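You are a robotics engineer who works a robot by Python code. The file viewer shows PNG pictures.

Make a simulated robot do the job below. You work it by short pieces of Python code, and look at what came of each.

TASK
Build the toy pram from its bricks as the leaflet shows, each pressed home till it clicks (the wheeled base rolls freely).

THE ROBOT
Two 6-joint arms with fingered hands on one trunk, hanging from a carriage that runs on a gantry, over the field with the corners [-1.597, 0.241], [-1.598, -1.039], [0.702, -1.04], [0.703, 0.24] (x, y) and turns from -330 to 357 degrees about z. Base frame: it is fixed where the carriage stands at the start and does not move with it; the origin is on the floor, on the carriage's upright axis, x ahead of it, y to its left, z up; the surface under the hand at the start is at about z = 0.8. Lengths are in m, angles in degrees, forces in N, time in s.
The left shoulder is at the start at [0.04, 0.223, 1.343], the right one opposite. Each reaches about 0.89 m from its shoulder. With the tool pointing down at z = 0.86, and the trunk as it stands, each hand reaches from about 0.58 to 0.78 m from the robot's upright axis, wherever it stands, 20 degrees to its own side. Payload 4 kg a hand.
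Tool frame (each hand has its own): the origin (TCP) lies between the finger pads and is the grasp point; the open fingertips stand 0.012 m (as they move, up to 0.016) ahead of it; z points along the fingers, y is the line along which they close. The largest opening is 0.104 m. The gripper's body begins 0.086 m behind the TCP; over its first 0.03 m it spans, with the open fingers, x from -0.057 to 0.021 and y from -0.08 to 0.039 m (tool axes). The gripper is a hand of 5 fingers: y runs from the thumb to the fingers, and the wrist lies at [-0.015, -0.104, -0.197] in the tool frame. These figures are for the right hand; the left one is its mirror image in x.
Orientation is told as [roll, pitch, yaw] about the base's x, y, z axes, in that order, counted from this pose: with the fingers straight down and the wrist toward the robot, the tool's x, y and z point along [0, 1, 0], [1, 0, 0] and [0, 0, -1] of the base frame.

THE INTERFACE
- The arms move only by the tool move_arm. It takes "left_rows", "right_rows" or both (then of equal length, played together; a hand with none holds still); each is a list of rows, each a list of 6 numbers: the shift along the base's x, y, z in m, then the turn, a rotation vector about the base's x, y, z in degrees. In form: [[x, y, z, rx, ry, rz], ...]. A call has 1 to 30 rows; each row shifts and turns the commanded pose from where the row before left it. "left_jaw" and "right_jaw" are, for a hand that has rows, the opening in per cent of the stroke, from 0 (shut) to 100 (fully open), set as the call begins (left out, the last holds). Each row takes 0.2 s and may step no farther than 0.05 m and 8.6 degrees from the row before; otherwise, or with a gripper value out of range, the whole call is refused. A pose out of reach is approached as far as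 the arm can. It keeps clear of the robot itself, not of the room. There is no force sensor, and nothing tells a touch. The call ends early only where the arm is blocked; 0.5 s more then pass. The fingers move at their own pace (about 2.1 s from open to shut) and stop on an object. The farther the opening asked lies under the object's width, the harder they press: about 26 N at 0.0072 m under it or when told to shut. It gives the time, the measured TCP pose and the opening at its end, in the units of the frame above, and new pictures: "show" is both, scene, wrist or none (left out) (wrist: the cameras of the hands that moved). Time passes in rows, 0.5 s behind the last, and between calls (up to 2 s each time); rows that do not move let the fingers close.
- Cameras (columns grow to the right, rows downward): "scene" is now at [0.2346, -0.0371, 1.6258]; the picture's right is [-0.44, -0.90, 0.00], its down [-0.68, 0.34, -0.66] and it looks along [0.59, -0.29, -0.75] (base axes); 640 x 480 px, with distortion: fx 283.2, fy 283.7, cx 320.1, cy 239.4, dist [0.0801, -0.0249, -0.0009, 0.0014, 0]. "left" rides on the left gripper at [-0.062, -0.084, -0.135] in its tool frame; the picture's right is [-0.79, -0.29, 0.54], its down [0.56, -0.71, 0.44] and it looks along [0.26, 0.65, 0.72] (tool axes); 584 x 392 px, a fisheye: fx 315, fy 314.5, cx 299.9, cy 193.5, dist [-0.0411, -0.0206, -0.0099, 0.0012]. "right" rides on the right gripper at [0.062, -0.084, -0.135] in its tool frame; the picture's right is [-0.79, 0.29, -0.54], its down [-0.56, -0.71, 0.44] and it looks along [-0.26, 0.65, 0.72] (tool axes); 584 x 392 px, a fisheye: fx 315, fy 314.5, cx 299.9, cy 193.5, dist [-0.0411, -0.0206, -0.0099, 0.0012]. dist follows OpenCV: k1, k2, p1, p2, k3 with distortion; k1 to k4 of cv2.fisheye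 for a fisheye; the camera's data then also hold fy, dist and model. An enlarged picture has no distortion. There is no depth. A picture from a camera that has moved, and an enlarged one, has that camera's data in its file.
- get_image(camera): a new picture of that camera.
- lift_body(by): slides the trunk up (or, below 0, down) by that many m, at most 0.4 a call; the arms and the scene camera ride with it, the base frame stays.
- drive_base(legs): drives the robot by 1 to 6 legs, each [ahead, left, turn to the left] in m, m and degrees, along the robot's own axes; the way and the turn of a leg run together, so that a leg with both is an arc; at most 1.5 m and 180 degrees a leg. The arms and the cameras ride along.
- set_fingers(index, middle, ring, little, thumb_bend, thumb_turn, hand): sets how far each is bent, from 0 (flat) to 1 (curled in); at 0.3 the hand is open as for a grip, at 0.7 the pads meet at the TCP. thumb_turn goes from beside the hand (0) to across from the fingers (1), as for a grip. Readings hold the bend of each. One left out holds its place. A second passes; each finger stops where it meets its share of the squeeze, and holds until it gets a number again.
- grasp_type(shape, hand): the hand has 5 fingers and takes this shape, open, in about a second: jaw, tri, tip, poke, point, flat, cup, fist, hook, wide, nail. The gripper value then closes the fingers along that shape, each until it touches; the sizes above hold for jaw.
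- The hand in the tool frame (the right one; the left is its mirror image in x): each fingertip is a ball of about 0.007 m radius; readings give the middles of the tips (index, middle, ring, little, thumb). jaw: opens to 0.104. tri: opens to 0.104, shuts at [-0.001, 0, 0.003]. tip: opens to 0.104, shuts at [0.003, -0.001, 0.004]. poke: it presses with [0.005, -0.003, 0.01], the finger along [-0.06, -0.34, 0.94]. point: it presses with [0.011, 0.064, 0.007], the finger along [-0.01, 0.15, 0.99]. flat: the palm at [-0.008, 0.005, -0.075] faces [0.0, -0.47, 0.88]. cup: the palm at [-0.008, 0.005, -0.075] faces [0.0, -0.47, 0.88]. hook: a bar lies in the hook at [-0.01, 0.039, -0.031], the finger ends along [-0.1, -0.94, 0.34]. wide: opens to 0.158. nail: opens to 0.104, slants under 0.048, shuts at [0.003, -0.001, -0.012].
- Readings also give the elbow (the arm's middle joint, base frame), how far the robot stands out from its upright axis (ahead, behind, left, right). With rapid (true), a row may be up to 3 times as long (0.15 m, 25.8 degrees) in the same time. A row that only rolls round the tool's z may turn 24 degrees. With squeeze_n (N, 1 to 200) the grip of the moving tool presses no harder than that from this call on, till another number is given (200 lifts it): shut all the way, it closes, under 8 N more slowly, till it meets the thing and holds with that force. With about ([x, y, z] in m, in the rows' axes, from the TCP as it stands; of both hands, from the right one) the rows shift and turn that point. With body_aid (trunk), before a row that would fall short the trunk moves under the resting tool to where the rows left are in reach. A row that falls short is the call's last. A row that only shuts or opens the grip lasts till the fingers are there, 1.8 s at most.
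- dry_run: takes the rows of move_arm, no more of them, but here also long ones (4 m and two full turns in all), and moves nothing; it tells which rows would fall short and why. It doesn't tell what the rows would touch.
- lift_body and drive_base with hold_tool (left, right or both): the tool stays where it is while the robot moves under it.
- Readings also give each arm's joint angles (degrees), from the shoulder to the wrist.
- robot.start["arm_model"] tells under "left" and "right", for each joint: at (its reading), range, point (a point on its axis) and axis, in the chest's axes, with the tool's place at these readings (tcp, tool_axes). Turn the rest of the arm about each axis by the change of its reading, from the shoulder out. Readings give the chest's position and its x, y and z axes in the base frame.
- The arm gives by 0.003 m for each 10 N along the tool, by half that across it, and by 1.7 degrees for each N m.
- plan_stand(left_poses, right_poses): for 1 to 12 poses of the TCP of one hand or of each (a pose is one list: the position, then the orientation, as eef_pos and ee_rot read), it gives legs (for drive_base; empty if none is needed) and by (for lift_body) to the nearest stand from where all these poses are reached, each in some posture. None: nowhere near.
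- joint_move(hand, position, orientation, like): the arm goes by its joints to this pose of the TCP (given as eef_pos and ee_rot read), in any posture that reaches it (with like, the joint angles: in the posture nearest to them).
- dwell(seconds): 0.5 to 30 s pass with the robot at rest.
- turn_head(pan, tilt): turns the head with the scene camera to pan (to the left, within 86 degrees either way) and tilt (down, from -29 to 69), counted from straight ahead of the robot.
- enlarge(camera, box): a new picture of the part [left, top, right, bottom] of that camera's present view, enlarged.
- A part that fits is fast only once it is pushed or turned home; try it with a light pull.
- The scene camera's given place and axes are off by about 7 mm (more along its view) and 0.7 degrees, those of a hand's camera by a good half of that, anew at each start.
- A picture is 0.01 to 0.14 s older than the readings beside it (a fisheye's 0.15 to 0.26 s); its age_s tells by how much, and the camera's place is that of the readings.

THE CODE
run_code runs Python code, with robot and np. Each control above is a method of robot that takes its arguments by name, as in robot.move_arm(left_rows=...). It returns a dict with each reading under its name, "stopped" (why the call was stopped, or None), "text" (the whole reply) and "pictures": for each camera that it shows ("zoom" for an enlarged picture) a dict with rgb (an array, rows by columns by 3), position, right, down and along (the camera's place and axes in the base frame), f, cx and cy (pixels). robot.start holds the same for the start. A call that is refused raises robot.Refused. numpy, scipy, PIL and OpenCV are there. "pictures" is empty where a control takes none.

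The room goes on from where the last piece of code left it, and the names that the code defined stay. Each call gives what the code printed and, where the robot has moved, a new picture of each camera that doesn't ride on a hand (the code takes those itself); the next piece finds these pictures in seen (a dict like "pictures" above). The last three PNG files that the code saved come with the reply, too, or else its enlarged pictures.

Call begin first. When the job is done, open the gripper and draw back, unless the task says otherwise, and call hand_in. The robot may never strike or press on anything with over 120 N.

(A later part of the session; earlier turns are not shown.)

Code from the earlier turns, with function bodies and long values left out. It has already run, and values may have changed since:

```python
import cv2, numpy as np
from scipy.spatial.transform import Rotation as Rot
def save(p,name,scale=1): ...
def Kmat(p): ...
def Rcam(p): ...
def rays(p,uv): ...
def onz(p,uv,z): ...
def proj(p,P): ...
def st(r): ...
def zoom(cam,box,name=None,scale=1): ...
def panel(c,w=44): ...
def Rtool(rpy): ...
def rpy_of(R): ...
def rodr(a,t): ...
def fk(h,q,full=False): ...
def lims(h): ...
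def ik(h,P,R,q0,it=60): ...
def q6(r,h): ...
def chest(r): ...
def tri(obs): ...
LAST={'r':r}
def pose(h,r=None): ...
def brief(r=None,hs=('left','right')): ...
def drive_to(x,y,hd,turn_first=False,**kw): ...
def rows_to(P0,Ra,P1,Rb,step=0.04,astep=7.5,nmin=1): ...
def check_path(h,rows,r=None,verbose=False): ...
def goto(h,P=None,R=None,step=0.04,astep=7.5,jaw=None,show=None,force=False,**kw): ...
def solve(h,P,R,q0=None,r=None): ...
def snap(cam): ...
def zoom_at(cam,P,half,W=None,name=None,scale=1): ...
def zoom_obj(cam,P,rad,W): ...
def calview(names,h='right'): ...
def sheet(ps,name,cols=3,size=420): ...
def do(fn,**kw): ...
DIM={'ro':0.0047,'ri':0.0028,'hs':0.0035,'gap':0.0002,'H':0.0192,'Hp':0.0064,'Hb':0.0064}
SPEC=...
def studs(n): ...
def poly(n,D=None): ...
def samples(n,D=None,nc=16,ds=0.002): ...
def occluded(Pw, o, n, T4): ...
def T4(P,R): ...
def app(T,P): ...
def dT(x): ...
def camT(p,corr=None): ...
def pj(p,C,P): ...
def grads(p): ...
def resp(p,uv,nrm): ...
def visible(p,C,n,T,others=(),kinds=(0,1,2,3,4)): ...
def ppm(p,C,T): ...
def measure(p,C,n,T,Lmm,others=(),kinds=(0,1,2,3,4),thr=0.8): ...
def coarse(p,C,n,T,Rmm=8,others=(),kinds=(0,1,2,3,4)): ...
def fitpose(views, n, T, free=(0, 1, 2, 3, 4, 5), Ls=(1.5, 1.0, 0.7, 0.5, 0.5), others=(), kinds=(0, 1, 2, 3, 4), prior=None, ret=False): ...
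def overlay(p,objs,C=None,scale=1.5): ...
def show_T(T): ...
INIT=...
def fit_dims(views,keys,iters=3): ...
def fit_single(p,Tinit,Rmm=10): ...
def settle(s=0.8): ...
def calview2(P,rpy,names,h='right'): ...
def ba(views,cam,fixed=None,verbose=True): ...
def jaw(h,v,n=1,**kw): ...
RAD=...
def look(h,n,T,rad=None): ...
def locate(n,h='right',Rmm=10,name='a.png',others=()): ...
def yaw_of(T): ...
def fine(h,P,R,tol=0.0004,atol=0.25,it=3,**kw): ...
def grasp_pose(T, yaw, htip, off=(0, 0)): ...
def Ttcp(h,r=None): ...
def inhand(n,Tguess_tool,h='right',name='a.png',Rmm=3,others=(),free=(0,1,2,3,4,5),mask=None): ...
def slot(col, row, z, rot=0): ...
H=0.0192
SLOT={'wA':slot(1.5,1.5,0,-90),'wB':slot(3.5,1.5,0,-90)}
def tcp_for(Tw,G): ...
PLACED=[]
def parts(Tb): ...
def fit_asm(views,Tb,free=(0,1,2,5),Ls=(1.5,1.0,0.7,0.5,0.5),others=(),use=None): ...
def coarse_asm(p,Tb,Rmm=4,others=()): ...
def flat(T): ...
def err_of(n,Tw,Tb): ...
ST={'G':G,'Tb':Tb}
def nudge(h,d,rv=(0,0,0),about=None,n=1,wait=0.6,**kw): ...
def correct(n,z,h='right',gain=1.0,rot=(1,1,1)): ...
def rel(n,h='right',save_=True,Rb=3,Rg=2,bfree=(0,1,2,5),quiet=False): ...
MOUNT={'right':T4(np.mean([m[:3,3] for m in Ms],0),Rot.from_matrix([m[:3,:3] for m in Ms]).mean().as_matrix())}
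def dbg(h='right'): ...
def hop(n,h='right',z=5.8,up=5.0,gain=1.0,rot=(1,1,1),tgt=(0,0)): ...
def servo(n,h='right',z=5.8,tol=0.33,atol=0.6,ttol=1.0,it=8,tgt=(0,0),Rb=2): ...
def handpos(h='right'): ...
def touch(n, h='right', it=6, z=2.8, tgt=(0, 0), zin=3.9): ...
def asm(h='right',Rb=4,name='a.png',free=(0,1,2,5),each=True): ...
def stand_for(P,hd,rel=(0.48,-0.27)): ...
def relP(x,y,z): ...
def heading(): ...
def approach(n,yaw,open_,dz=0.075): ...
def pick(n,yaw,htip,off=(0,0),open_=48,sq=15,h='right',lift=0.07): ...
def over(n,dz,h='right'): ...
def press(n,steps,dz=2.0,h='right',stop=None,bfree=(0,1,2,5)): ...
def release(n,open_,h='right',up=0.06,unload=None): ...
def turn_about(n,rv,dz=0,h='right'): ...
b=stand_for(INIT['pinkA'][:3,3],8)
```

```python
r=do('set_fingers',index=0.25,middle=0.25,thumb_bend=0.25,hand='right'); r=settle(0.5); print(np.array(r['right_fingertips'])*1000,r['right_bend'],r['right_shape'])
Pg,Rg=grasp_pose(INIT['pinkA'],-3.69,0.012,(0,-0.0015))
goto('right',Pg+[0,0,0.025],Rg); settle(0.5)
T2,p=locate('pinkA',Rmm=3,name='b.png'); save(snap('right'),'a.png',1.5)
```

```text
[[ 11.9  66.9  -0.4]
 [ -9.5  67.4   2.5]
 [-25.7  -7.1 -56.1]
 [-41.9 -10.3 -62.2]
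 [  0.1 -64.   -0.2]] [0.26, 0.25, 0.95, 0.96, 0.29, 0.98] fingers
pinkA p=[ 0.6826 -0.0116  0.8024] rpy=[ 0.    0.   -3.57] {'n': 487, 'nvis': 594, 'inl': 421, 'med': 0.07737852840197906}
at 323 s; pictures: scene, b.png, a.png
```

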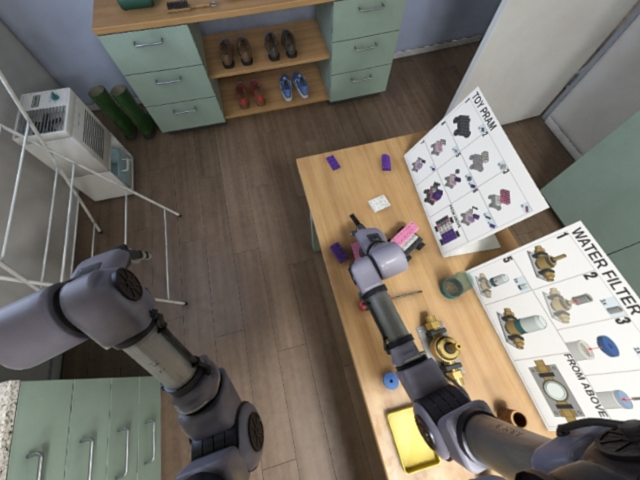

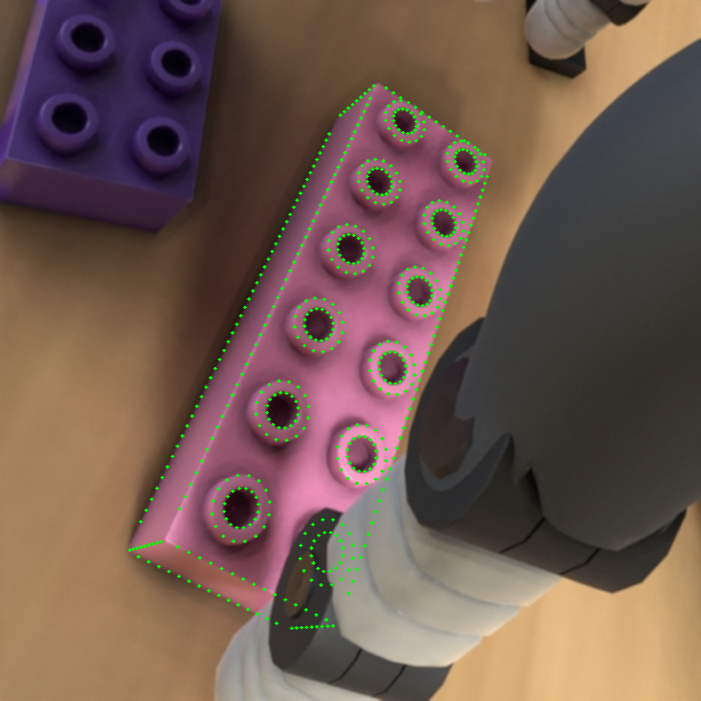

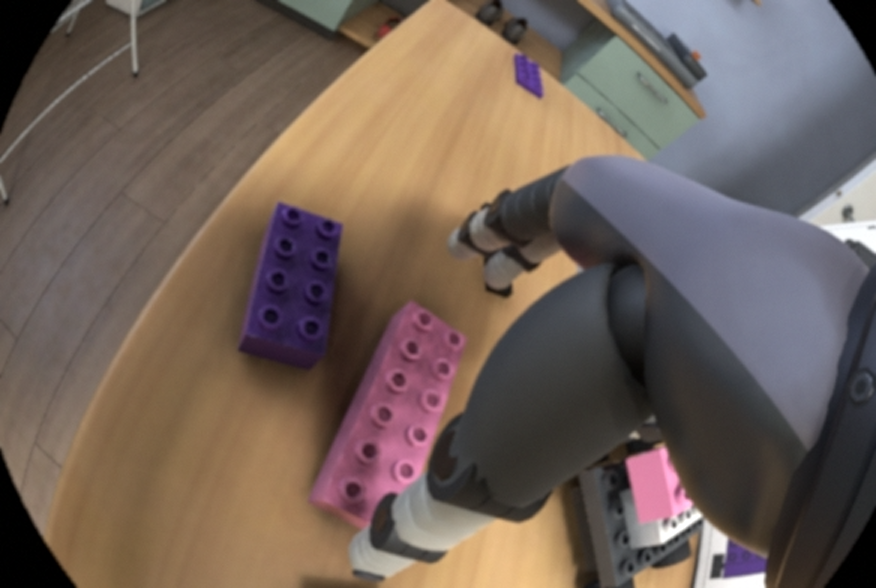

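```python
def close_lift(n,T,sq,h='right',lift=0.07,v=0):
    ST['G']=np.linalg.inv(Ttcp(h))@T
    r=jaw(h,v,1,squeeze_n=sq); r=settle(1.0); print('width',r[h+'_grip_width'],r[h+'_shape'],np.array(r[h+'_fingertips'])[[0,1,4]]*1000)
    goto(h,pose(h)[0]+[0,0,0.016],step=0.005); goto(h,pose(h)[0]+[0,0,lift-0.016],step=0.012); r=settle(); print('width',r[h+'_grip_width'])
    G,p=inhand(n,ST['G'],h,name='a.png'); ST['G']=G; ST['Gc']=np.linalg.inv(camT(p))@p['T']; ST.pop('zc',None)
T=T2.copy(); T[:3,3]=0.5*(T2[:3,3]+INIT['pinkA'][:3,3]); T[2,3]=0.8026
Pg,Rg=grasp_pose(T,-3.6,0.012,(0,-0.0015))
goto('right',Pg,Rg,step=0.006); settle(0.5); print(((pose('right')[0]-Pg)*1000).round(1))
do('grasp_type',shape='tri',hand='right'); settle(0.5)
close_lift('pinkA',T,16)
```

```text
[-0.3  0.4  0.8]
width 0.0886 tri [[ 10.1  53.    3.2]
 [-10.2  53.7   4.2]
 [ -1.7 -52.2   3.9]]
width 0.0881
inhand pinkA world p=[ 0.6857 -0.0109  0.8718] rpy=[ 1.91 -0.65 -3.52] tool [ 0.5  3.9 15.5] {'n': 462, 'nvis': 591, 'inl': 369, 'med': 0.10488631529107076}
at 332 s; pictures: scene, a.png
```

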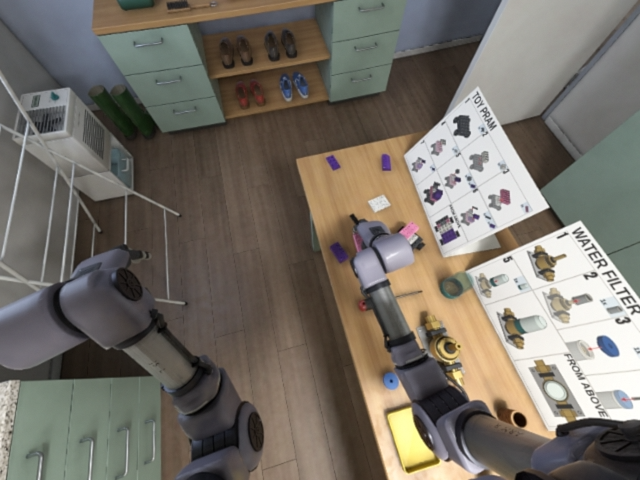

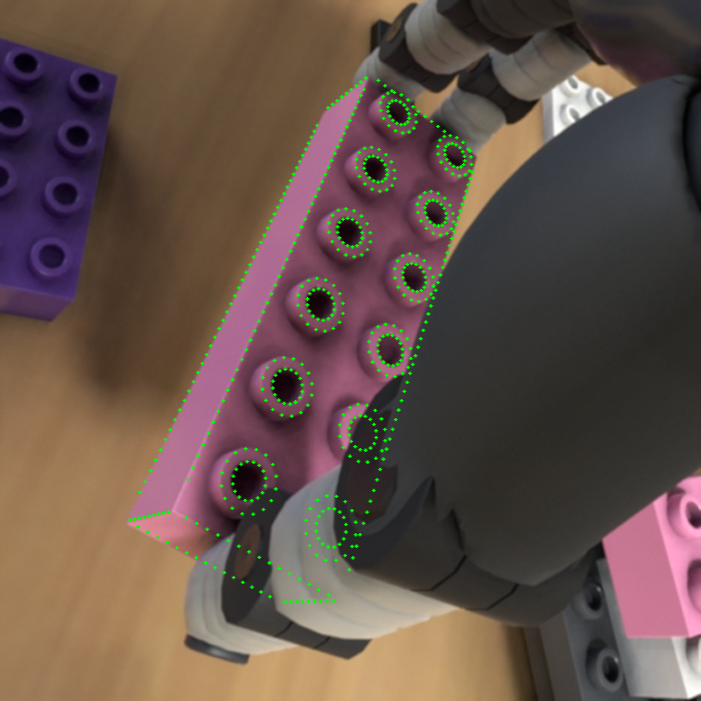

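```python
def margin(h,poses,b,hd,cz=1.409):
    Rc=Rot.from_euler('z',hd,degrees=True).as_matrix(); c=np.array([b[0],b[1],cz]); lo,hi=lims(h); m=1e9; Q=[]
    q=np.array([10,10,90,0,-70,0.])
    for P,R in poses:
        if np.ndim(R)==1: R=Rtool(R)
        q,e=ik(h,Rc.T@(np.array(P)-c),Rc.T@R,q,80)
        if e>1e-3: return -1,None
        m=min(m,(q-lo).min(),(hi-q).min(),q[2]-35,abs(q[4])-15); Q.append(q.round(0))
    return m,Q
Tt=ST['Tb']@SLOT['pinkA']; P,R=tcp_for(Tt,MOUNT['right']@ST['Gc']); print(P,rpy_of(R))
for hd in (-20,-10,0):
    for rel_ in ((0.42,-0.30),(0.42,-0.36),(0.48,-0.36),(0.36,-0.36)):
        b=stand_for(P,hd,rel_); print(hd,rel_,b,margin('right',[(P,R),(P+[0,0,0.06],R)],b,hd))
```

```text
[ 0.6691 -0.1677  0.8706] [ -2.1657   0.9245 -61.737 ]
-20 (0.42, -0.3) [0.377  0.2579] (np.float64(14.40416517318355), [array([ -6.,  -7.,  98., -34., -66.,  46.]), array([ -5.,  -9., 108., -33., -75.,  39.])])
-20 (0.42, -0.36) [0.3975 0.3142] (np.float64(26.375559524080586), [array([ -7.,   3.,  98., -24., -67.,  47.]), array([ -6.,   4., 108., -22., -77.,  42.])])
-20 (0.48, -0.36) [0.3412 0.3348] (np.float64(25.863387387594976), [array([  3.,   3.,  87., -24., -66.,  47.]), array([  4.,   3.,  98., -22., -76.,  42.])])
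-20 (0.36, -0.36) [0.4539 0.2937] (np.float64(26.42526100010106), [array([-17.,   4., 107., -24., -66.,  48.]), array([-16.,   5., 118., -22., -76.,  44.])])
-10 (0.42, -0.3) [0.3076 0.2007] (np.float64(12.709519845823634), [array([ -5.,  -9.,  95., -39., -70.,  56.]), array([ -3., -10., 105., -39., -79.,  48.])])
-10 (0.42, -0.36) [0.318  0.2598] (np.float64(24.385847669641684), [array([ -5.,   1.,  95., -29., -71.,  56.]), array([ -3.,   1., 106., -28., -81.,  51.])])
-10 (0.48, -0.36) [0.2589 0.2702] (np.float64(24.190076809746635), [array([  5.,   1.,  84., -30., -70.,  57.]), array([  6.,   1.,  95., -28., -80.,  51.])])
-10 (0.36, -0.36) [0.3771 0.2494] (np.float64(24.645243475457896), [array([-15.,   2., 105., -29., -70.,  57.]), array([-14.,   2., 115., -28., -80.,  51.])])
0 (0.42, -0.3) [0.2491 0.1323] (np.float64(11.619180542115553), [array([ -2., -10.,  92., -43., -75.,  66.]), array([ -1., -11., 102., -43., -83.,  58.])])
0 (0.42, -0.36) [0.2491 0.1923] (np.float64(22.724110727965332), [array([ -2.,  -0.,  93., -34., -76.,  65.]), array([ -1.,  -0., 103., -33., -85.,  59.])])
0 (0.48, -0.36) [0.1891 0.1923] (np.float64(22.77890982711266), [array([  8.,  -0.,  81., -34., -74.,  66.]), array([  9.,  -0.,  91., -33., -84.,  60.])])
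0 (0.36, -0.36) [0.3091 0.1923] (np.float64(22.668880862164613), [array([-12.,  -0., 102., -34., -75.,  65.]), array([-11.,  -0., 113., -33., -85.,  59.])])
at 332 s; pictures: none, as the robot has not moved
```

```python
goto('right',relP(0.45,-0.32,0.95),[0,0,heading()-20])
drive_to(0.28,0.225,-8); brief(hs=['right'])
over('pinkA',0.04); rel('pinkA',Rb=5)
```

```text
right [0.6855, -0.1535, 0.9506] [0.3, 0.0, -28.1] w 0.088 q [-3.2, 3.1, 0.0, 112.0, -9.7, -74.1, 21.0] el [0.2994, -0.0183, 1.0639]
base [0.28, 0.2317, -8.1] chest [0.2824, 0.2262, 1.4084] t 335.5
err uvz=[ 2.79 -1.88 41.07] rot=[ 0.88 -0.58  0.17] | in hand [ 0.5  3.2 15.9] | base [ 0.6841 -0.163   0.8274] 118.14 | tcp [ 0.6683 -0.1678  0.9104] | 394/591 511/722
at 338 s; pictures: scene, a.png
```

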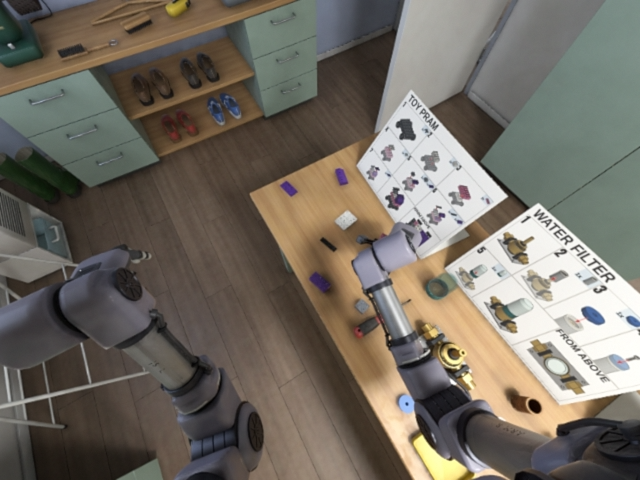

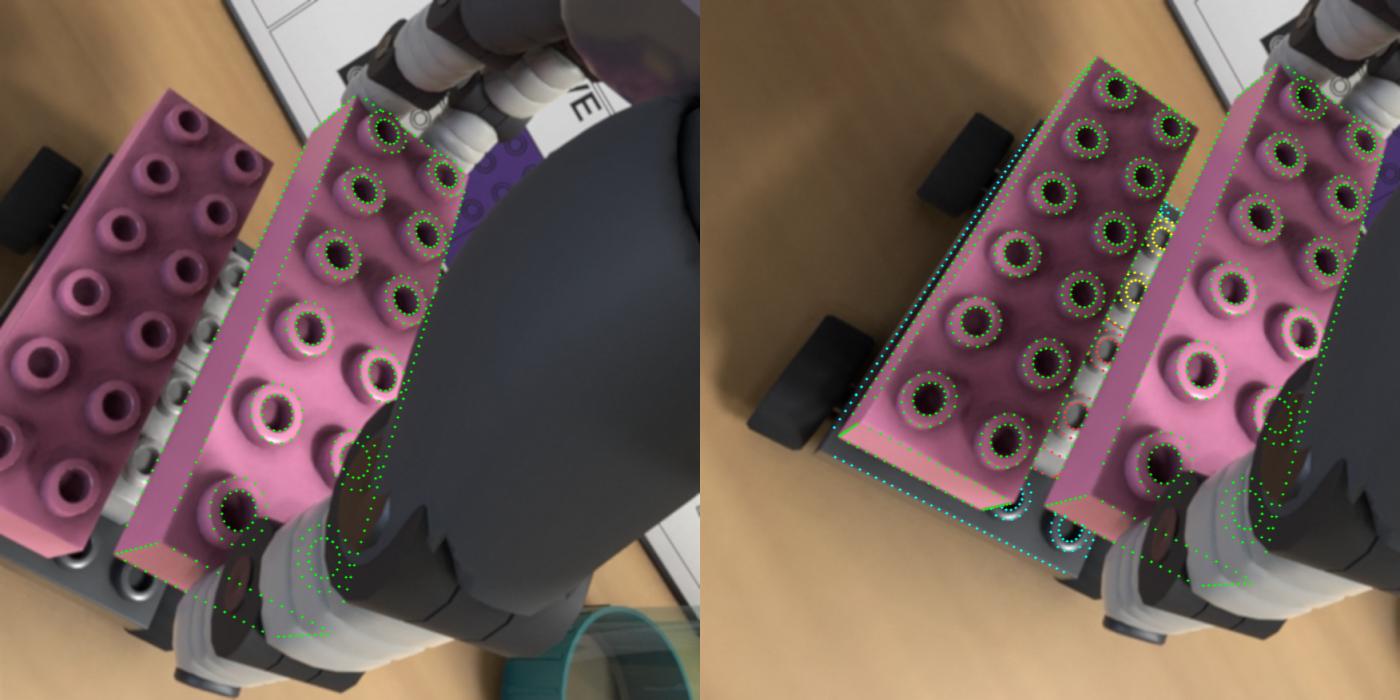

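```python
hop('pinkA',z=28,up=0,tgt=(0,2.2)); rel('pinkA',Rb=2,Rg=0)
hop('pinkA',z=9,up=0,tgt=(0,2.0)); rel('pinkA',Rb=2,Rg=0)
ST.pop('zc',None)
print(touch('pinkA',it=4,zin=4.0,tgt=(0,0.15)))
```

```text
err uvz=[-0.    1.91 27.28] rot=[-0.   -0.01 -0.03] | in hand [ 0.7  3.  15.8] | base [ 0.6848 -0.1658  0.8282] 118.15 | tcp [ 0.6662 -0.1709  0.8966] | 383/591 534/706
err uvz=[0.19 1.96 9.04] rot=[ 0.08 -0.03 -0.03] | in hand [ 0.6  3.1 15.9] | base [ 0.684  -0.1645  0.8276] 118.24 | tcp [ 0.6665 -0.1704  0.8782] | 337/591 493/628
err uvz=[-1.29  0.41  2.26] rot=[-1.11 -0.21  0.5 ] | in hand [ 1.2  2.9 15.5] | base [ 0.6863 -0.1641  0.8293] 117.70 | tcp [ 0.669  -0.1709  0.8731] | 323/591 237/439
True
at 345 s; pictures: scene, a.png
```

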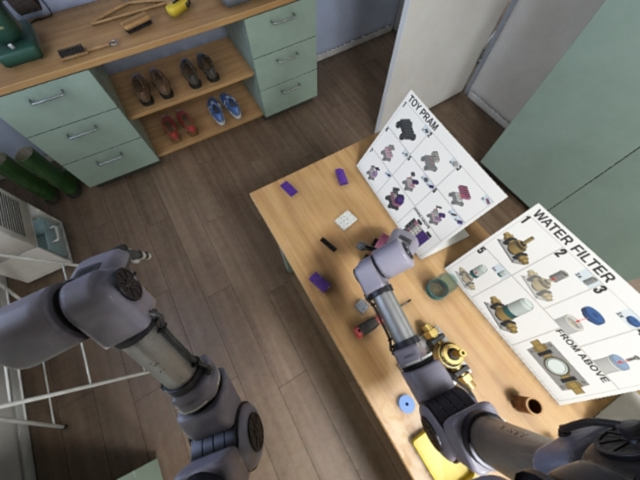

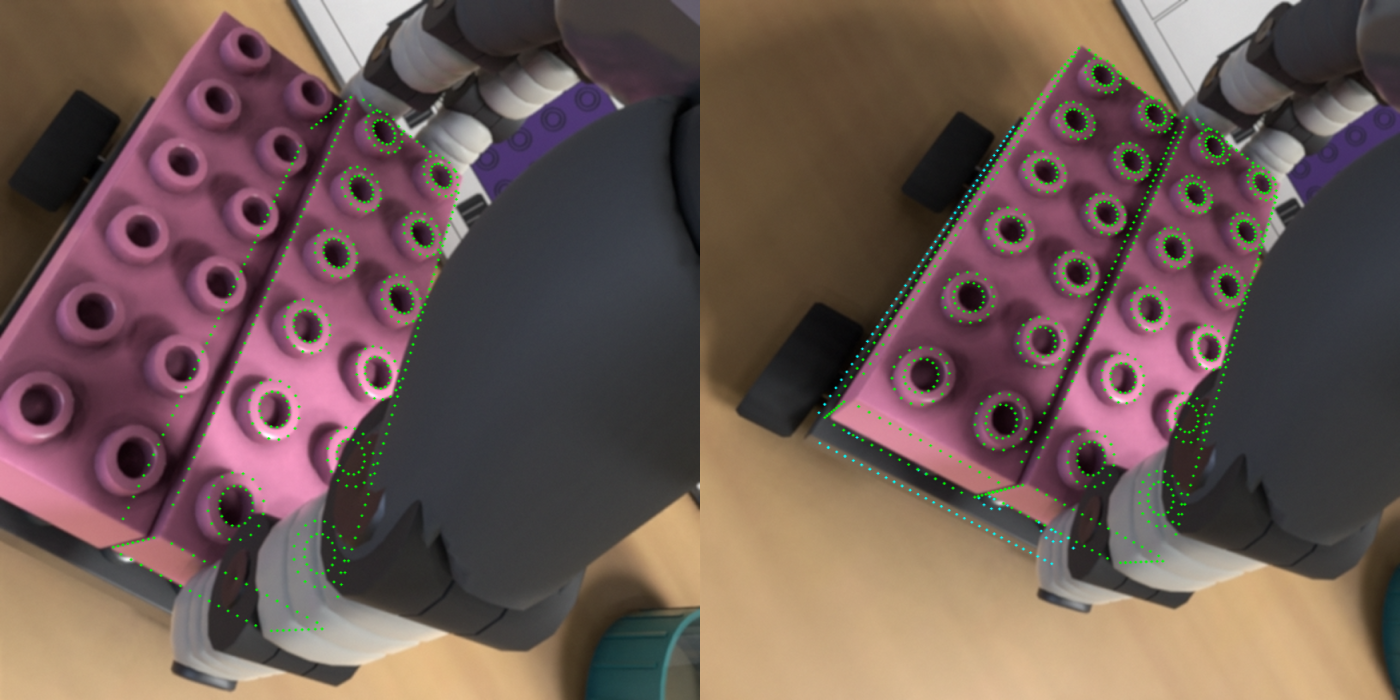

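```python
def best_asm(pb,Tb0,others,Rb,bfree):
    best=None
    starts=[]
    if Rb: starts.append(coarse_asm(pb,Tb0,Rb,others))
    starts.append(Tb0)
    for k in (1,2):
        for T0 in starts:
            T,i=fit_asm([pb],T0,others=others,free=bfree,Ls=(1.5,1.2,1.0,0.7,0.5,0.5))
            if best is None or i['inl']>best[1]['inl']: best=(T,i)
            if i['inl']>0.76*i['n']: return best
        starts=[]
        for dz in (-0.0012,0.0012):
            T0=Tb0.copy(); T0[2,3]+=dz; starts.append(coarse_asm(pb,T0,max(Rb,3),others))
    return best
def rel(n,h='right',save_=True,Rb=3,Rg=2,bfree=(0,1,2,5),quiet=False):
    W=snap(h); W['cam']=h; C=camT(W); Tt=Ttcp(h)
    T=C@ST['Gc'] if ST.get('Gc') is not None else Tt@ST['G']
    Tb=flat(ST['Tb'])
    p=zoom_obj(h,app(T,[0,0,DIM[SPEC[n][2]]*0.7]),RAD[n],W)
    top=max([0.0]+[SLOT[m][2,3] for m in PLACED])
    pb=zoom_obj(h,app(Tb,[0,0,0.006+top*0.8]),0.068+top*0.2,W)
    for k in ('position','right','down','along'): pb[k]=p[k]
    C=camT(p)
    Tb,i2=best_asm(pb,Tb,[(n,T)],Rb,bfree)
    oth=[(m,Tm) for m,Tm in parts(Tb) if m!='base' and Tm[2,3]+DIM[SPEC[m][2]]>T[2,3]+0.002]
    if Rg: T=coarse(p,C,n,T,Rg,oth)
    T,i1=fitpose([p],n,T,Ls=(1.2,1.0,0.7,0.5,0.5),others=oth)
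    ST.update(G=np.linalg.inv(Tt)@T,Gc=np.linalg.inv(C)@T,Tb=Tb,T=T,p=p,pb=pb); e=err_of(n,T,Tb); ST['e']=e
    Gt=MOUNT[h]@ST['Gc']
    print(f"err uvz={e[:3].round(2)} rot={e[3:].round(2)} | in hand {(Gt[:3,3]*1000).round(1)} | base {Tb[:3,3].round(4)} {Rot.from_matrix(Tb[:3,:3]).as_euler('xyz',degrees=True).round(2)} | tcp {Tt[:3,3].round(4)} | {i1['inl']}/{i1['n']} {i2['inl']}/{i2['n']}")
    if save_: sheet([overlay(p,[(n,T)]+oth),overlay(pb,[(n,T)]+parts(Tb))],'a.png',2,700)
    return e
ST['Tb'][2,3]=0.828
rel('pinkA'); rel('pinkA',bfree=(0,1,2,3,4,5))
```

```text
err uvz=[ 0.37 -0.14  3.68] rot=[-1.   -0.3  -0.19] | in hand [ 1.2  2.9 15.5] | base [ 0.6864 -0.1657  0.8279] [  0.     0.   118.36] | tcp [ 0.669  -0.1709  0.8731] | 320/383 427/591
err uvz=[0.29 0.23 4.3 ] rot=[ 0.2  -0.07 -0.18] | in hand [ 1.2  2.9 15.5] | base [ 0.6872 -0.165   0.8276] [ -1.22  -0.21 118.36] | tcp [ 0.669  -0.1709  0.8731] | 315/380 482/597
at 345 s; pictures: a.png
```

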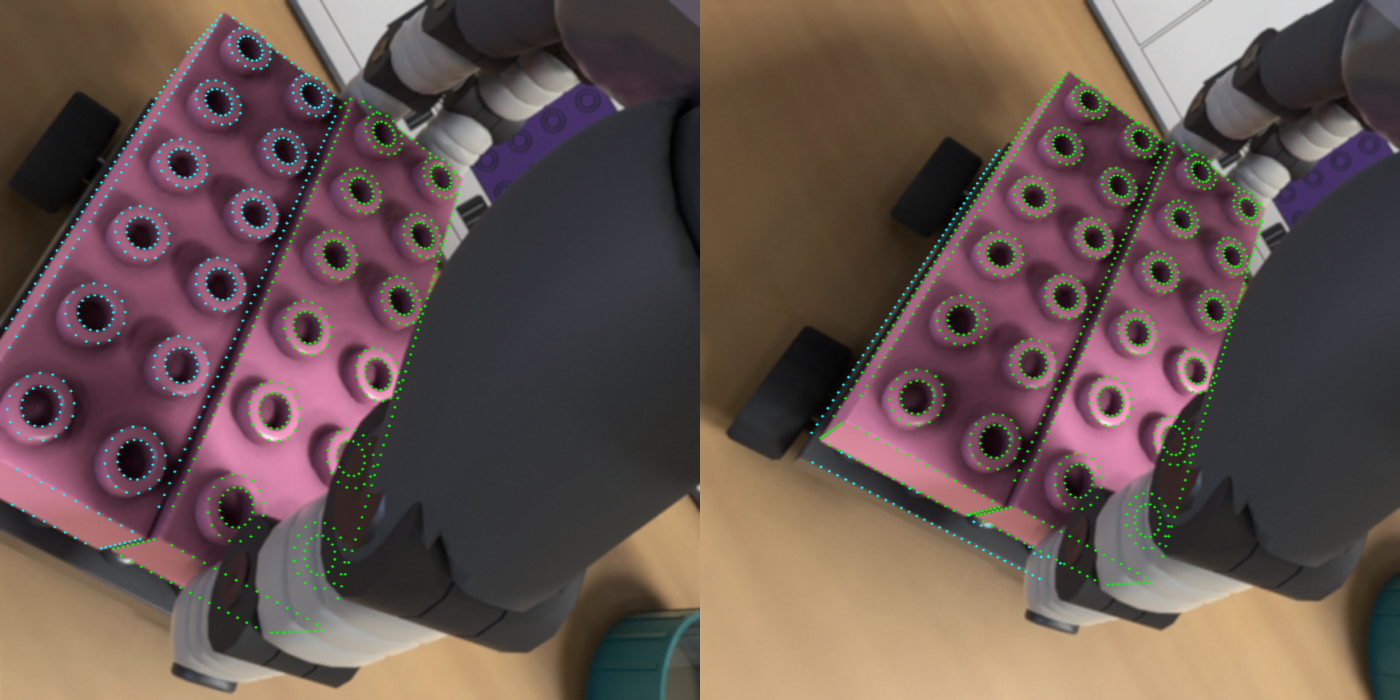

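```python
ALL=(0,1,2,3,4,5)
jaw('right',0,2,squeeze_n=24)
press('pinkA',2,stop=0.5,bfree=ALL)
```

```text
zc 0.8 err uvz=[0.28 0.19 3.91] rot=[-0.2   0.09 -0.18] | in hand [ 1.2  3.1 15.4] | base [ 0.686  -0.1639  0.8271] [ -1.27  -0.24 118.24] | tcp [ 0.6689 -0.1706  0.8726] | 319/388 498/606
zc -1.2 err uvz=[0.21 0.23 3.4 ] rot=[-0.84  0.11 -0.16] | in hand [ 1.2  3.1 15.3] | base [ 0.6861 -0.1658  0.8277] [ -1.2   -0.27 118.27] | tcp [ 0.6696 -0.1733  0.8725] | 319/387 508/614
at 348 s; pictures: scene, a.png
```

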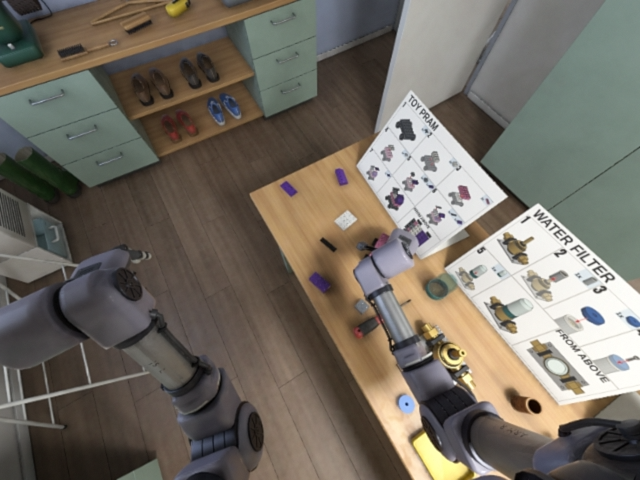

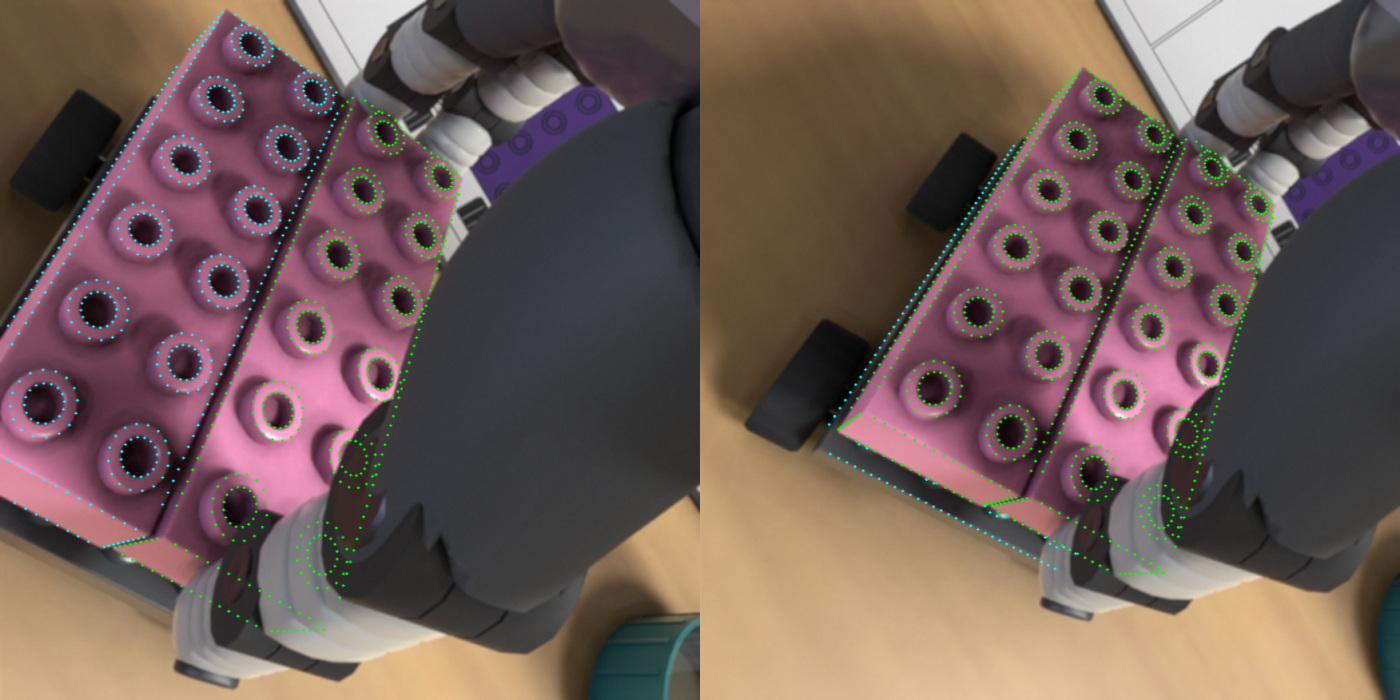

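```python
press('pinkA',3,stop=0.7,bfree=ALL)
```

```text
zc -3.2 err uvz=[0.27 0.13 1.92] rot=[-0.99  0.14 -0.14] | in hand [ 1.3  3.  15.1] | base [ 0.6863 -0.1658  0.8272] [ -1.19  -0.21 118.21] | tcp [ 0.6687 -0.1724  0.8702] | 321/389 505/618
zc -5.2 err uvz=[ 0.25 -0.95 -0.5 ] rot=[-3.68  0.08 -0.04] | in hand [ 1.1  3.1 15.1] | base [ 0.6852 -0.1681  0.8283] [  1.69  -0.17 118.3 ] | tcp [ 0.6697 -0.1736  0.8688] | 333/399 406/553
at 351 s; pictures: scene, a.png
```

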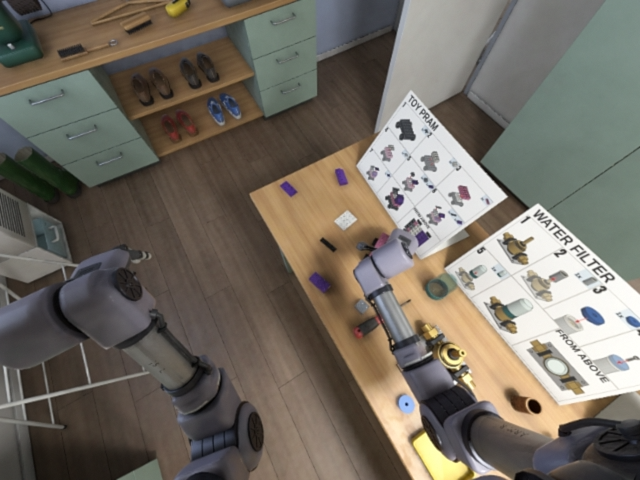

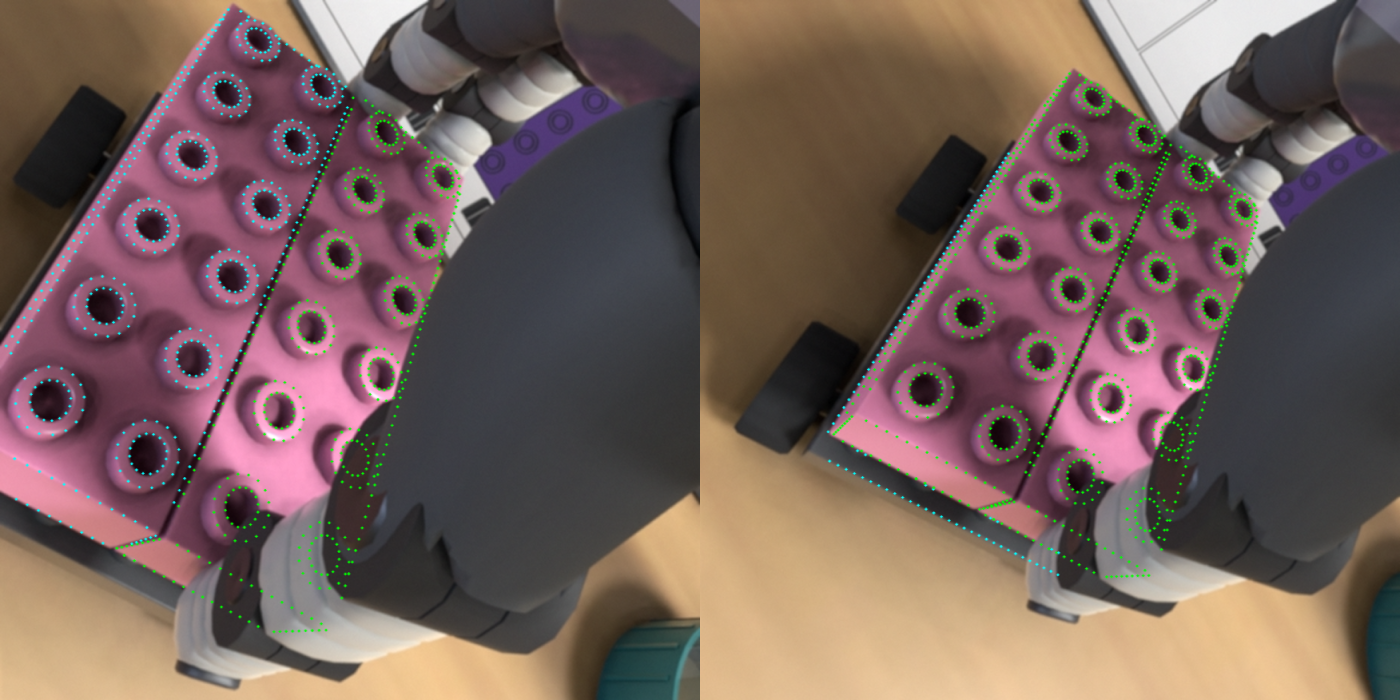

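```python
ST['Tb'][2,3]=0.8278
press('pinkA',2,dz=2.2)
u=-ST['zc']-1.0
nudge('right',[0,0,u/1000],n=3); jaw('right',100,1); jaw('right',100,3)
r=do('set_fingers',index=0.25,middle=0.25,thumb_bend=0.25,hand='right')
goto('right',pose('right')[0]+[0,0,0.06],step=0.01); PLACED.append('pinkA')
do('grasp_type',shape='tri',hand='right')
goto('right',app(ST['Tb'],[-0.02,0,0.10]),[0,0,25]); settle(); asm()
```

```text
zc -7.4 err uvz=[ 0.36 -0.35  0.28] rot=[-2.06 -0.3  -0.14] | in hand [ 1.2  3.  14.8] | base [ 0.6865 -0.1675  0.8279] [  0.     0.   118.39] | tcp [ 0.6697 -0.1736  0.8685] | 335/393 476/609
zc -9.6 err uvz=[ 0.38 -0.27  0.27] rot=[-1.73 -0.35 -0.13] | in hand [ 0.9  3.  14.7] | base [ 0.6877 -0.1699  0.8282] [  0.     0.   118.35] | tcp [ 0.6712 -0.1758  0.8693] | 335/388 473/610
asm p=[ 0.6857 -0.1647  0.829 ] rpy=[  0.     0.   118.21] {'n': 631, 'inl': 437, 'med': 0.13}
    base dz 4.52 [-5.85 -0.15  0.04] 42 61
    pinkB dz 0.22 [-0.67 -0.07  0.  ] 201 511
    pinkA dz -0.34 [-0.01 -0.19  0.  ] 241 574
at 368 s; pictures: scene, a.png
```

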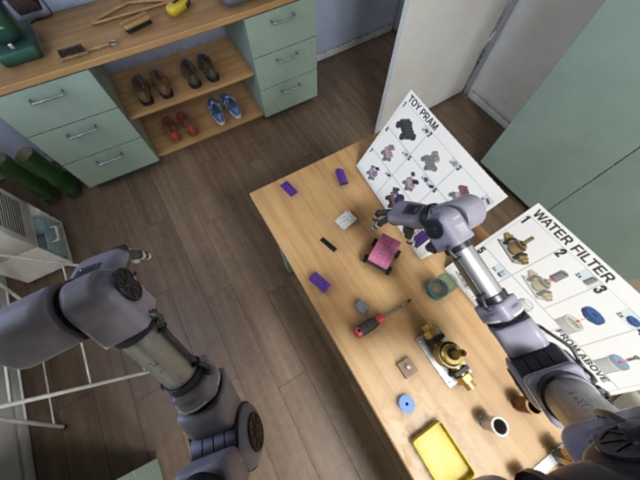

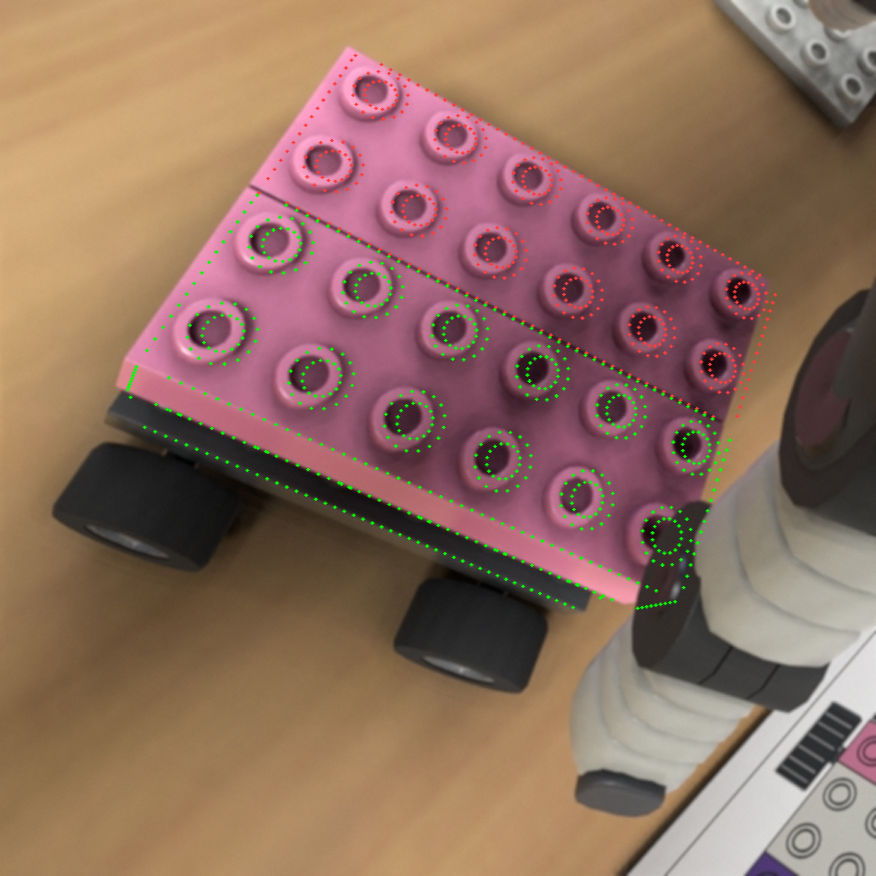

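```python
ST['Tb'][2,3]=0.828
asm(Rb=9)
```

```text
asm p=[ 0.6848 -0.1629  0.8288] rpy=[  0.     0.   118.24] {'n': 1072, 'inl': 881, 'med': 0.095}
    base dz 4.62 [-5.99 -0.61  0.09] 43 61
    pinkB dz 0.14 [0.23 0.22 0.  ] 428 510
    pinkA dz -0.24 [0.27 0.   0.  ] 488 574
at 368 s; pictures: a.png
```

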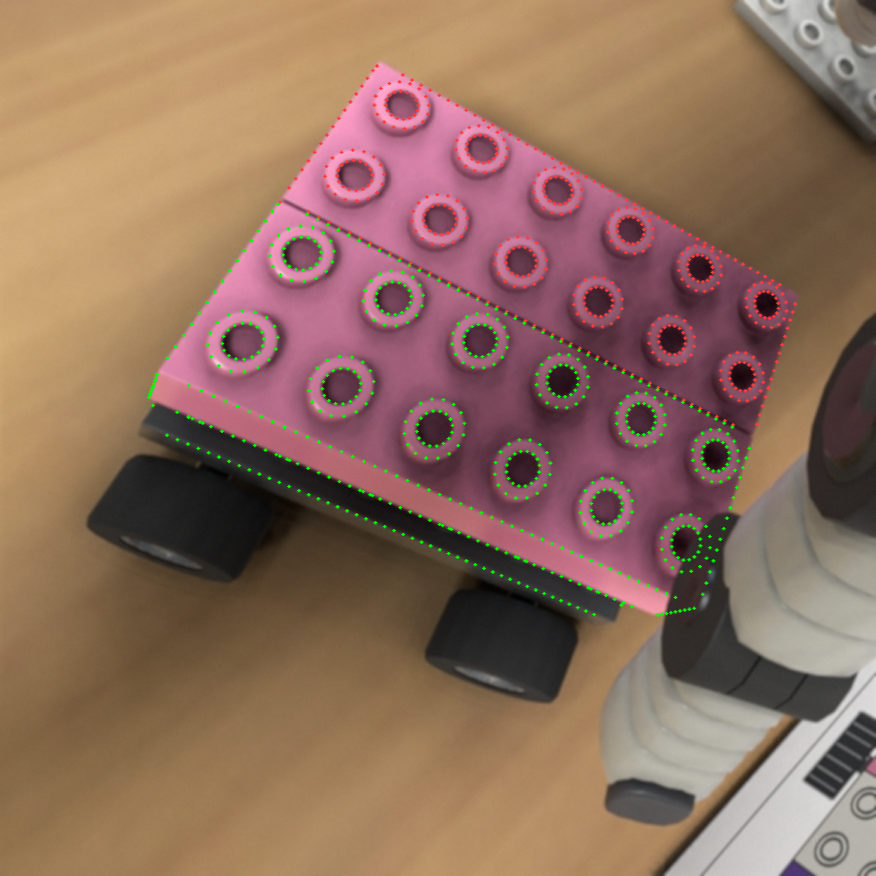

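```python
goto('right',relP(0.48,-0.27,0.96),[0,0,heading()+40],jaw=76)
b=stand_for(INIT['wplate'][:3,3],12); print(b,margin('right',[(INIT['wplate'][:3,3]+[0,0,z],[0,0,101]) for z in (0.01,0.08)],b,12))
drive_to(b[0],b[1],12); brief(hs=['right'])
T=approach('wplate',101.4,76,dz=0.065)
print(np.array(LAST['r']['right_fingertips'])*1000)
```

```text
[0.334  0.0238] (np.float64(17.532970600220892), [array([ 23.,  11.,  60.,  47., -88., -97.]), array([ 20.,  13.,  78.,  50., -97., -87.])])
right [0.8607, -0.1433, 0.9601] [0.3, 0.1, 51.9] w 0.078 q [5.6, 14.1, 0.0, 108.9, 35.9, -82.9, -31.8] el [0.5006, -0.2577, 1.079]
base [0.3367, 0.0192, 11.9] chest [0.3369, 0.0189, 1.4095] t 372.0
wplate p=[ 0.8589 -0.1394  0.8026] rpy=[  0.    0.  101.3] {'n': 503, 'nvis': 555, 'inl': 490, 'med': 0.04559186500397121}
[[ 10.5  46.2   4.2]
 [ -9.8  46.5   4.3]
 [-26.   -6.4 -55. ]
 [-42.2  -9.2 -60.7]
 [ -0.1 -48.1   3. ]]
at 375 s; pictures: scene, a.png
```

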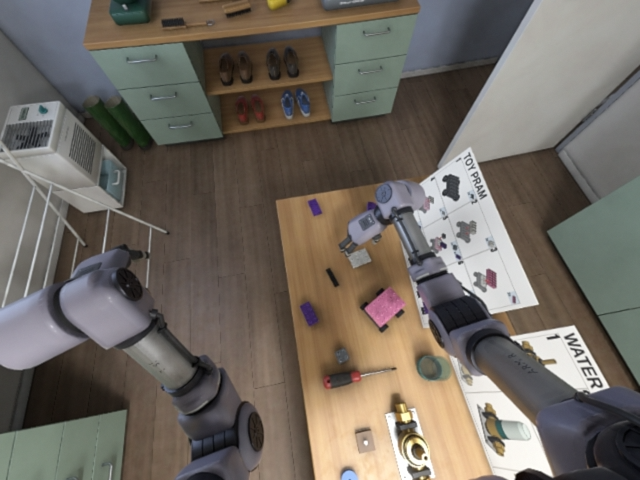

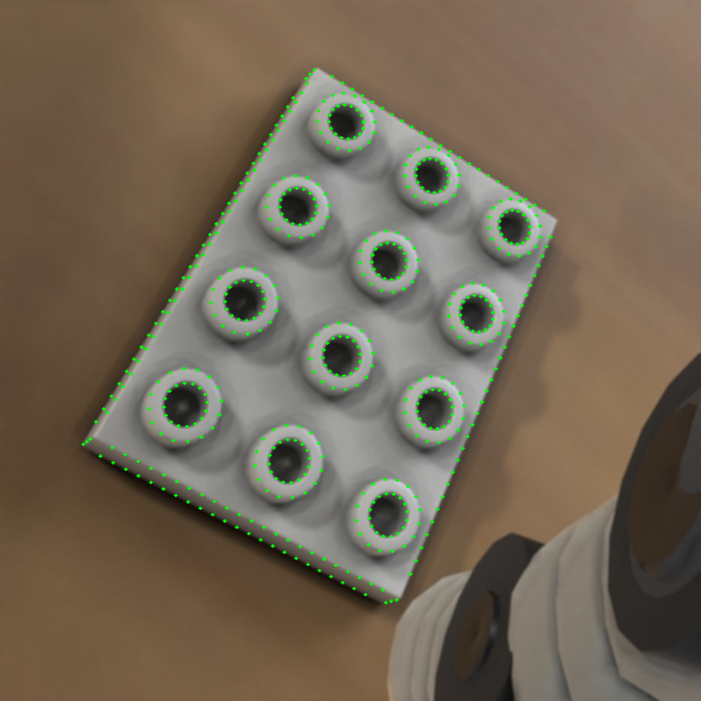

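```python
def tilt_thumb_down(R,deg): # rotate about tool x so that the thumb side goes lower
    R2=R@Rot.from_euler('x',deg,degrees=True).as_matrix()
    return R2 if (R2@[0,-1,0])[2]<(R@[0,-1,0])[2] else R@Rot.from_euler('x',-deg,degrees=True).as_matrix()
def tips_over(n,h='right',Rmm=2):
    p=look(h,n,INIT[n]); T=coarse(p,camT(p),n,INIT[n],Rmm); T,info=fitpose([p],n,flat(T),free=(0,1,2,5),Ls=(1.5,1,0.7,0.5,0.5))
    Tt=camT(p)@np.linalg.inv(MOUNT[h]); ft=app(np.linalg.inv(T)@Tt,np.array(LAST['r'][h+'_fingertips'])[[0,1,4]])*1000
    loc=(np.linalg.inv(T)@Tt)[:3,3]*1000
    print('tcp in brick',loc.round(1),'tips z',ft[:,2].round(1),'tcp z read',LAST['r'][h+'_eef_pos'][2],info['inl'],info['n'])
    save(overlay(p,[(n,T)],scale=1.2),'b.png'); return T,loc
Pg,Rg=grasp_pose(INIT['wplate'],101.3,0.012); Rg=tilt_thumb_down(Rg,0.7)
goto('right',Pg+[0,0,0.012],Rg); goto('right',Pg,Rg,step=0.004); settle(0.5)
T,loc=tips_over('wplate')
for i in range(5):
    nudge('right',[0,0,-0.0015]); prev=loc; T,loc=tips_over('wplate')
    if prev[2]-loc[2]<0.6: break
```

```text
tcp in brick [ 0.  -1.7 15.8] tips z [12.1 12.  12.3] tcp z read 0.8186 404 434
tcp in brick [ 0.  -1.6 14.3] tips z [10.6 10.5 10.9] tcp z read 0.8171 399 428
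tcp in brick [ 1.  -2.  13.2] tips z [9.5 9.4 9.7] tcp z read 0.8174 400 425
tcp in brick [ 0.2 -2.9 11.6] tips z [7.8 7.7 8.2] tcp z read 0.8137 400 425
tcp in brick [ 0.1 -2.8  9.9] tips z [6.2 6.  6.4] tcp z read 0.8135 404 433
tcp in brick [ 0.2 -2.5  8.4] tips z [4.7 4.9 4.9] tcp z read 0.8119 386 415
at 383 s; pictures: scene, b.png
```

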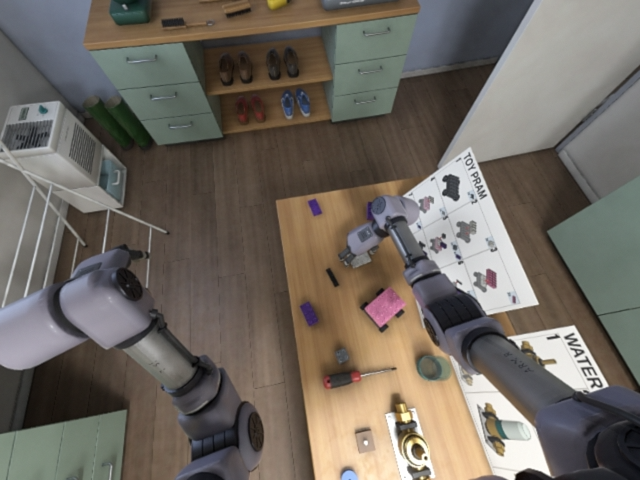

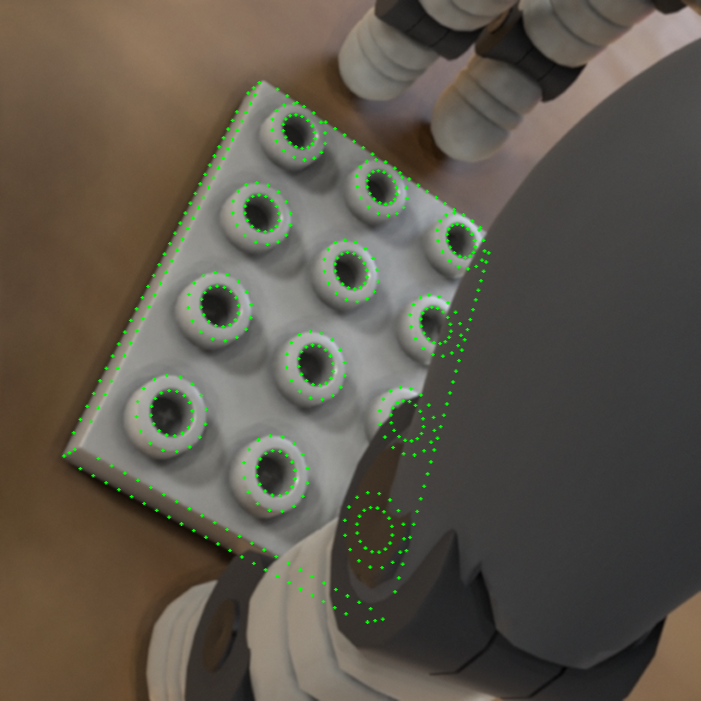

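```python
for i in range(2):
    nudge('right',[0,0,-0.0015]); prev=loc; T,loc=tips_over('wplate'); print(np.array(LAST['r']['right_fingertips'])[[0,1,4]]*1000)
    if prev[2]-loc[2]<1.0: break
```

```text
tcp in brick [ 0.2 -2.6  7.9] tips z [4.3 4.4 4.2] tcp z read 0.812 379 406
[[ 10.5  46.2   4.2]
 [ -9.8  46.2   4.1]
 [ -0.1 -48.1   3. ]]
at 384 s; pictures: scene, b.png
```

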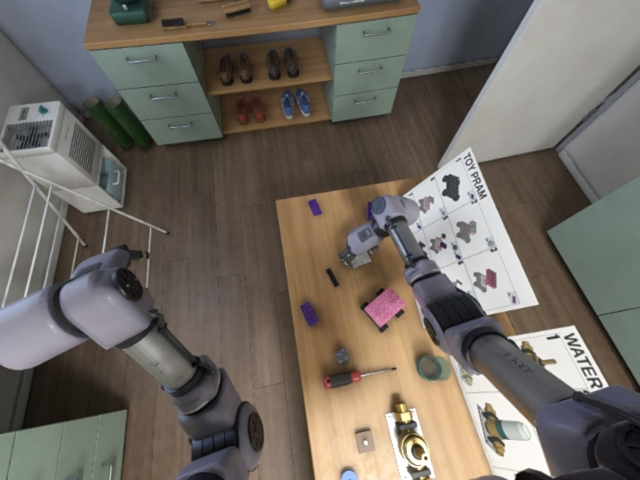

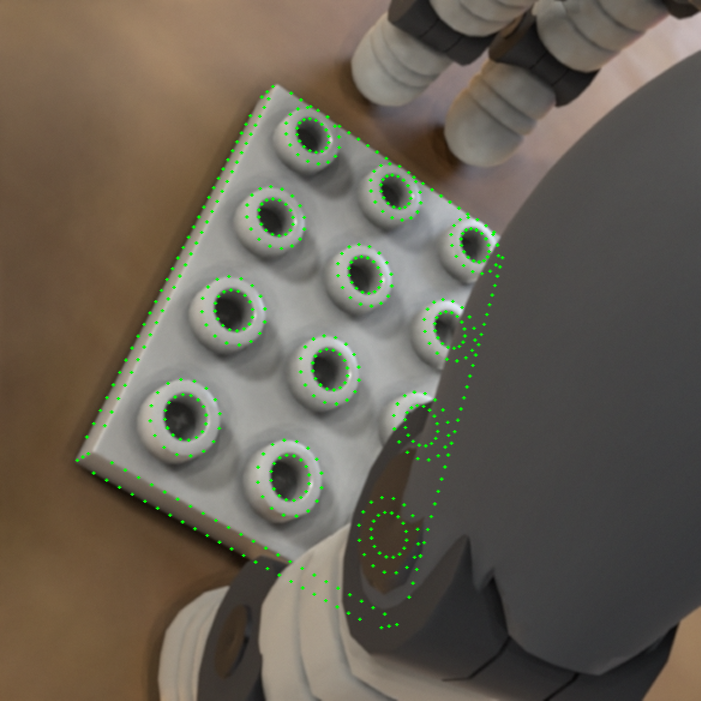

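```python
nudge('right',[0,0,0.003],wait=0); nudge('right',T[:3,:3]@np.array([0,0.003,0])); T,loc=tips_over('wplate')
nudge('right',[0,0,(8.3-loc[2])/1000]); T,loc=tips_over('wplate')
close_lift('wplate',T,12,lift=0.04)
```

```text
tcp in brick [ 0.3  0.8 10.4] tips z [6.6 6.3 6.8] tcp z read 0.8134 358 380
tcp in brick [0.4 0.7 8.3] tips z [4.5 4.2 4.7] tcp z read 0.8122 358 387
width 0.058 tri [[  9.   36.3   3.9]
 [ -9.9  36.3   3.6]
 [ -0.8 -36.3   3. ]]
width 0.0
inhand wplate world p=[ 0.8557 -0.1394  0.8429] rpy=[ -0.04   0.27 100.02] tool [ 0.8 -0.4  6.8] {'n': 146, 'nvis': 549, 'inl': 93, 'med': 0.15167985285256425}
at 392 s; pictures: scene, b.png, a.png
```

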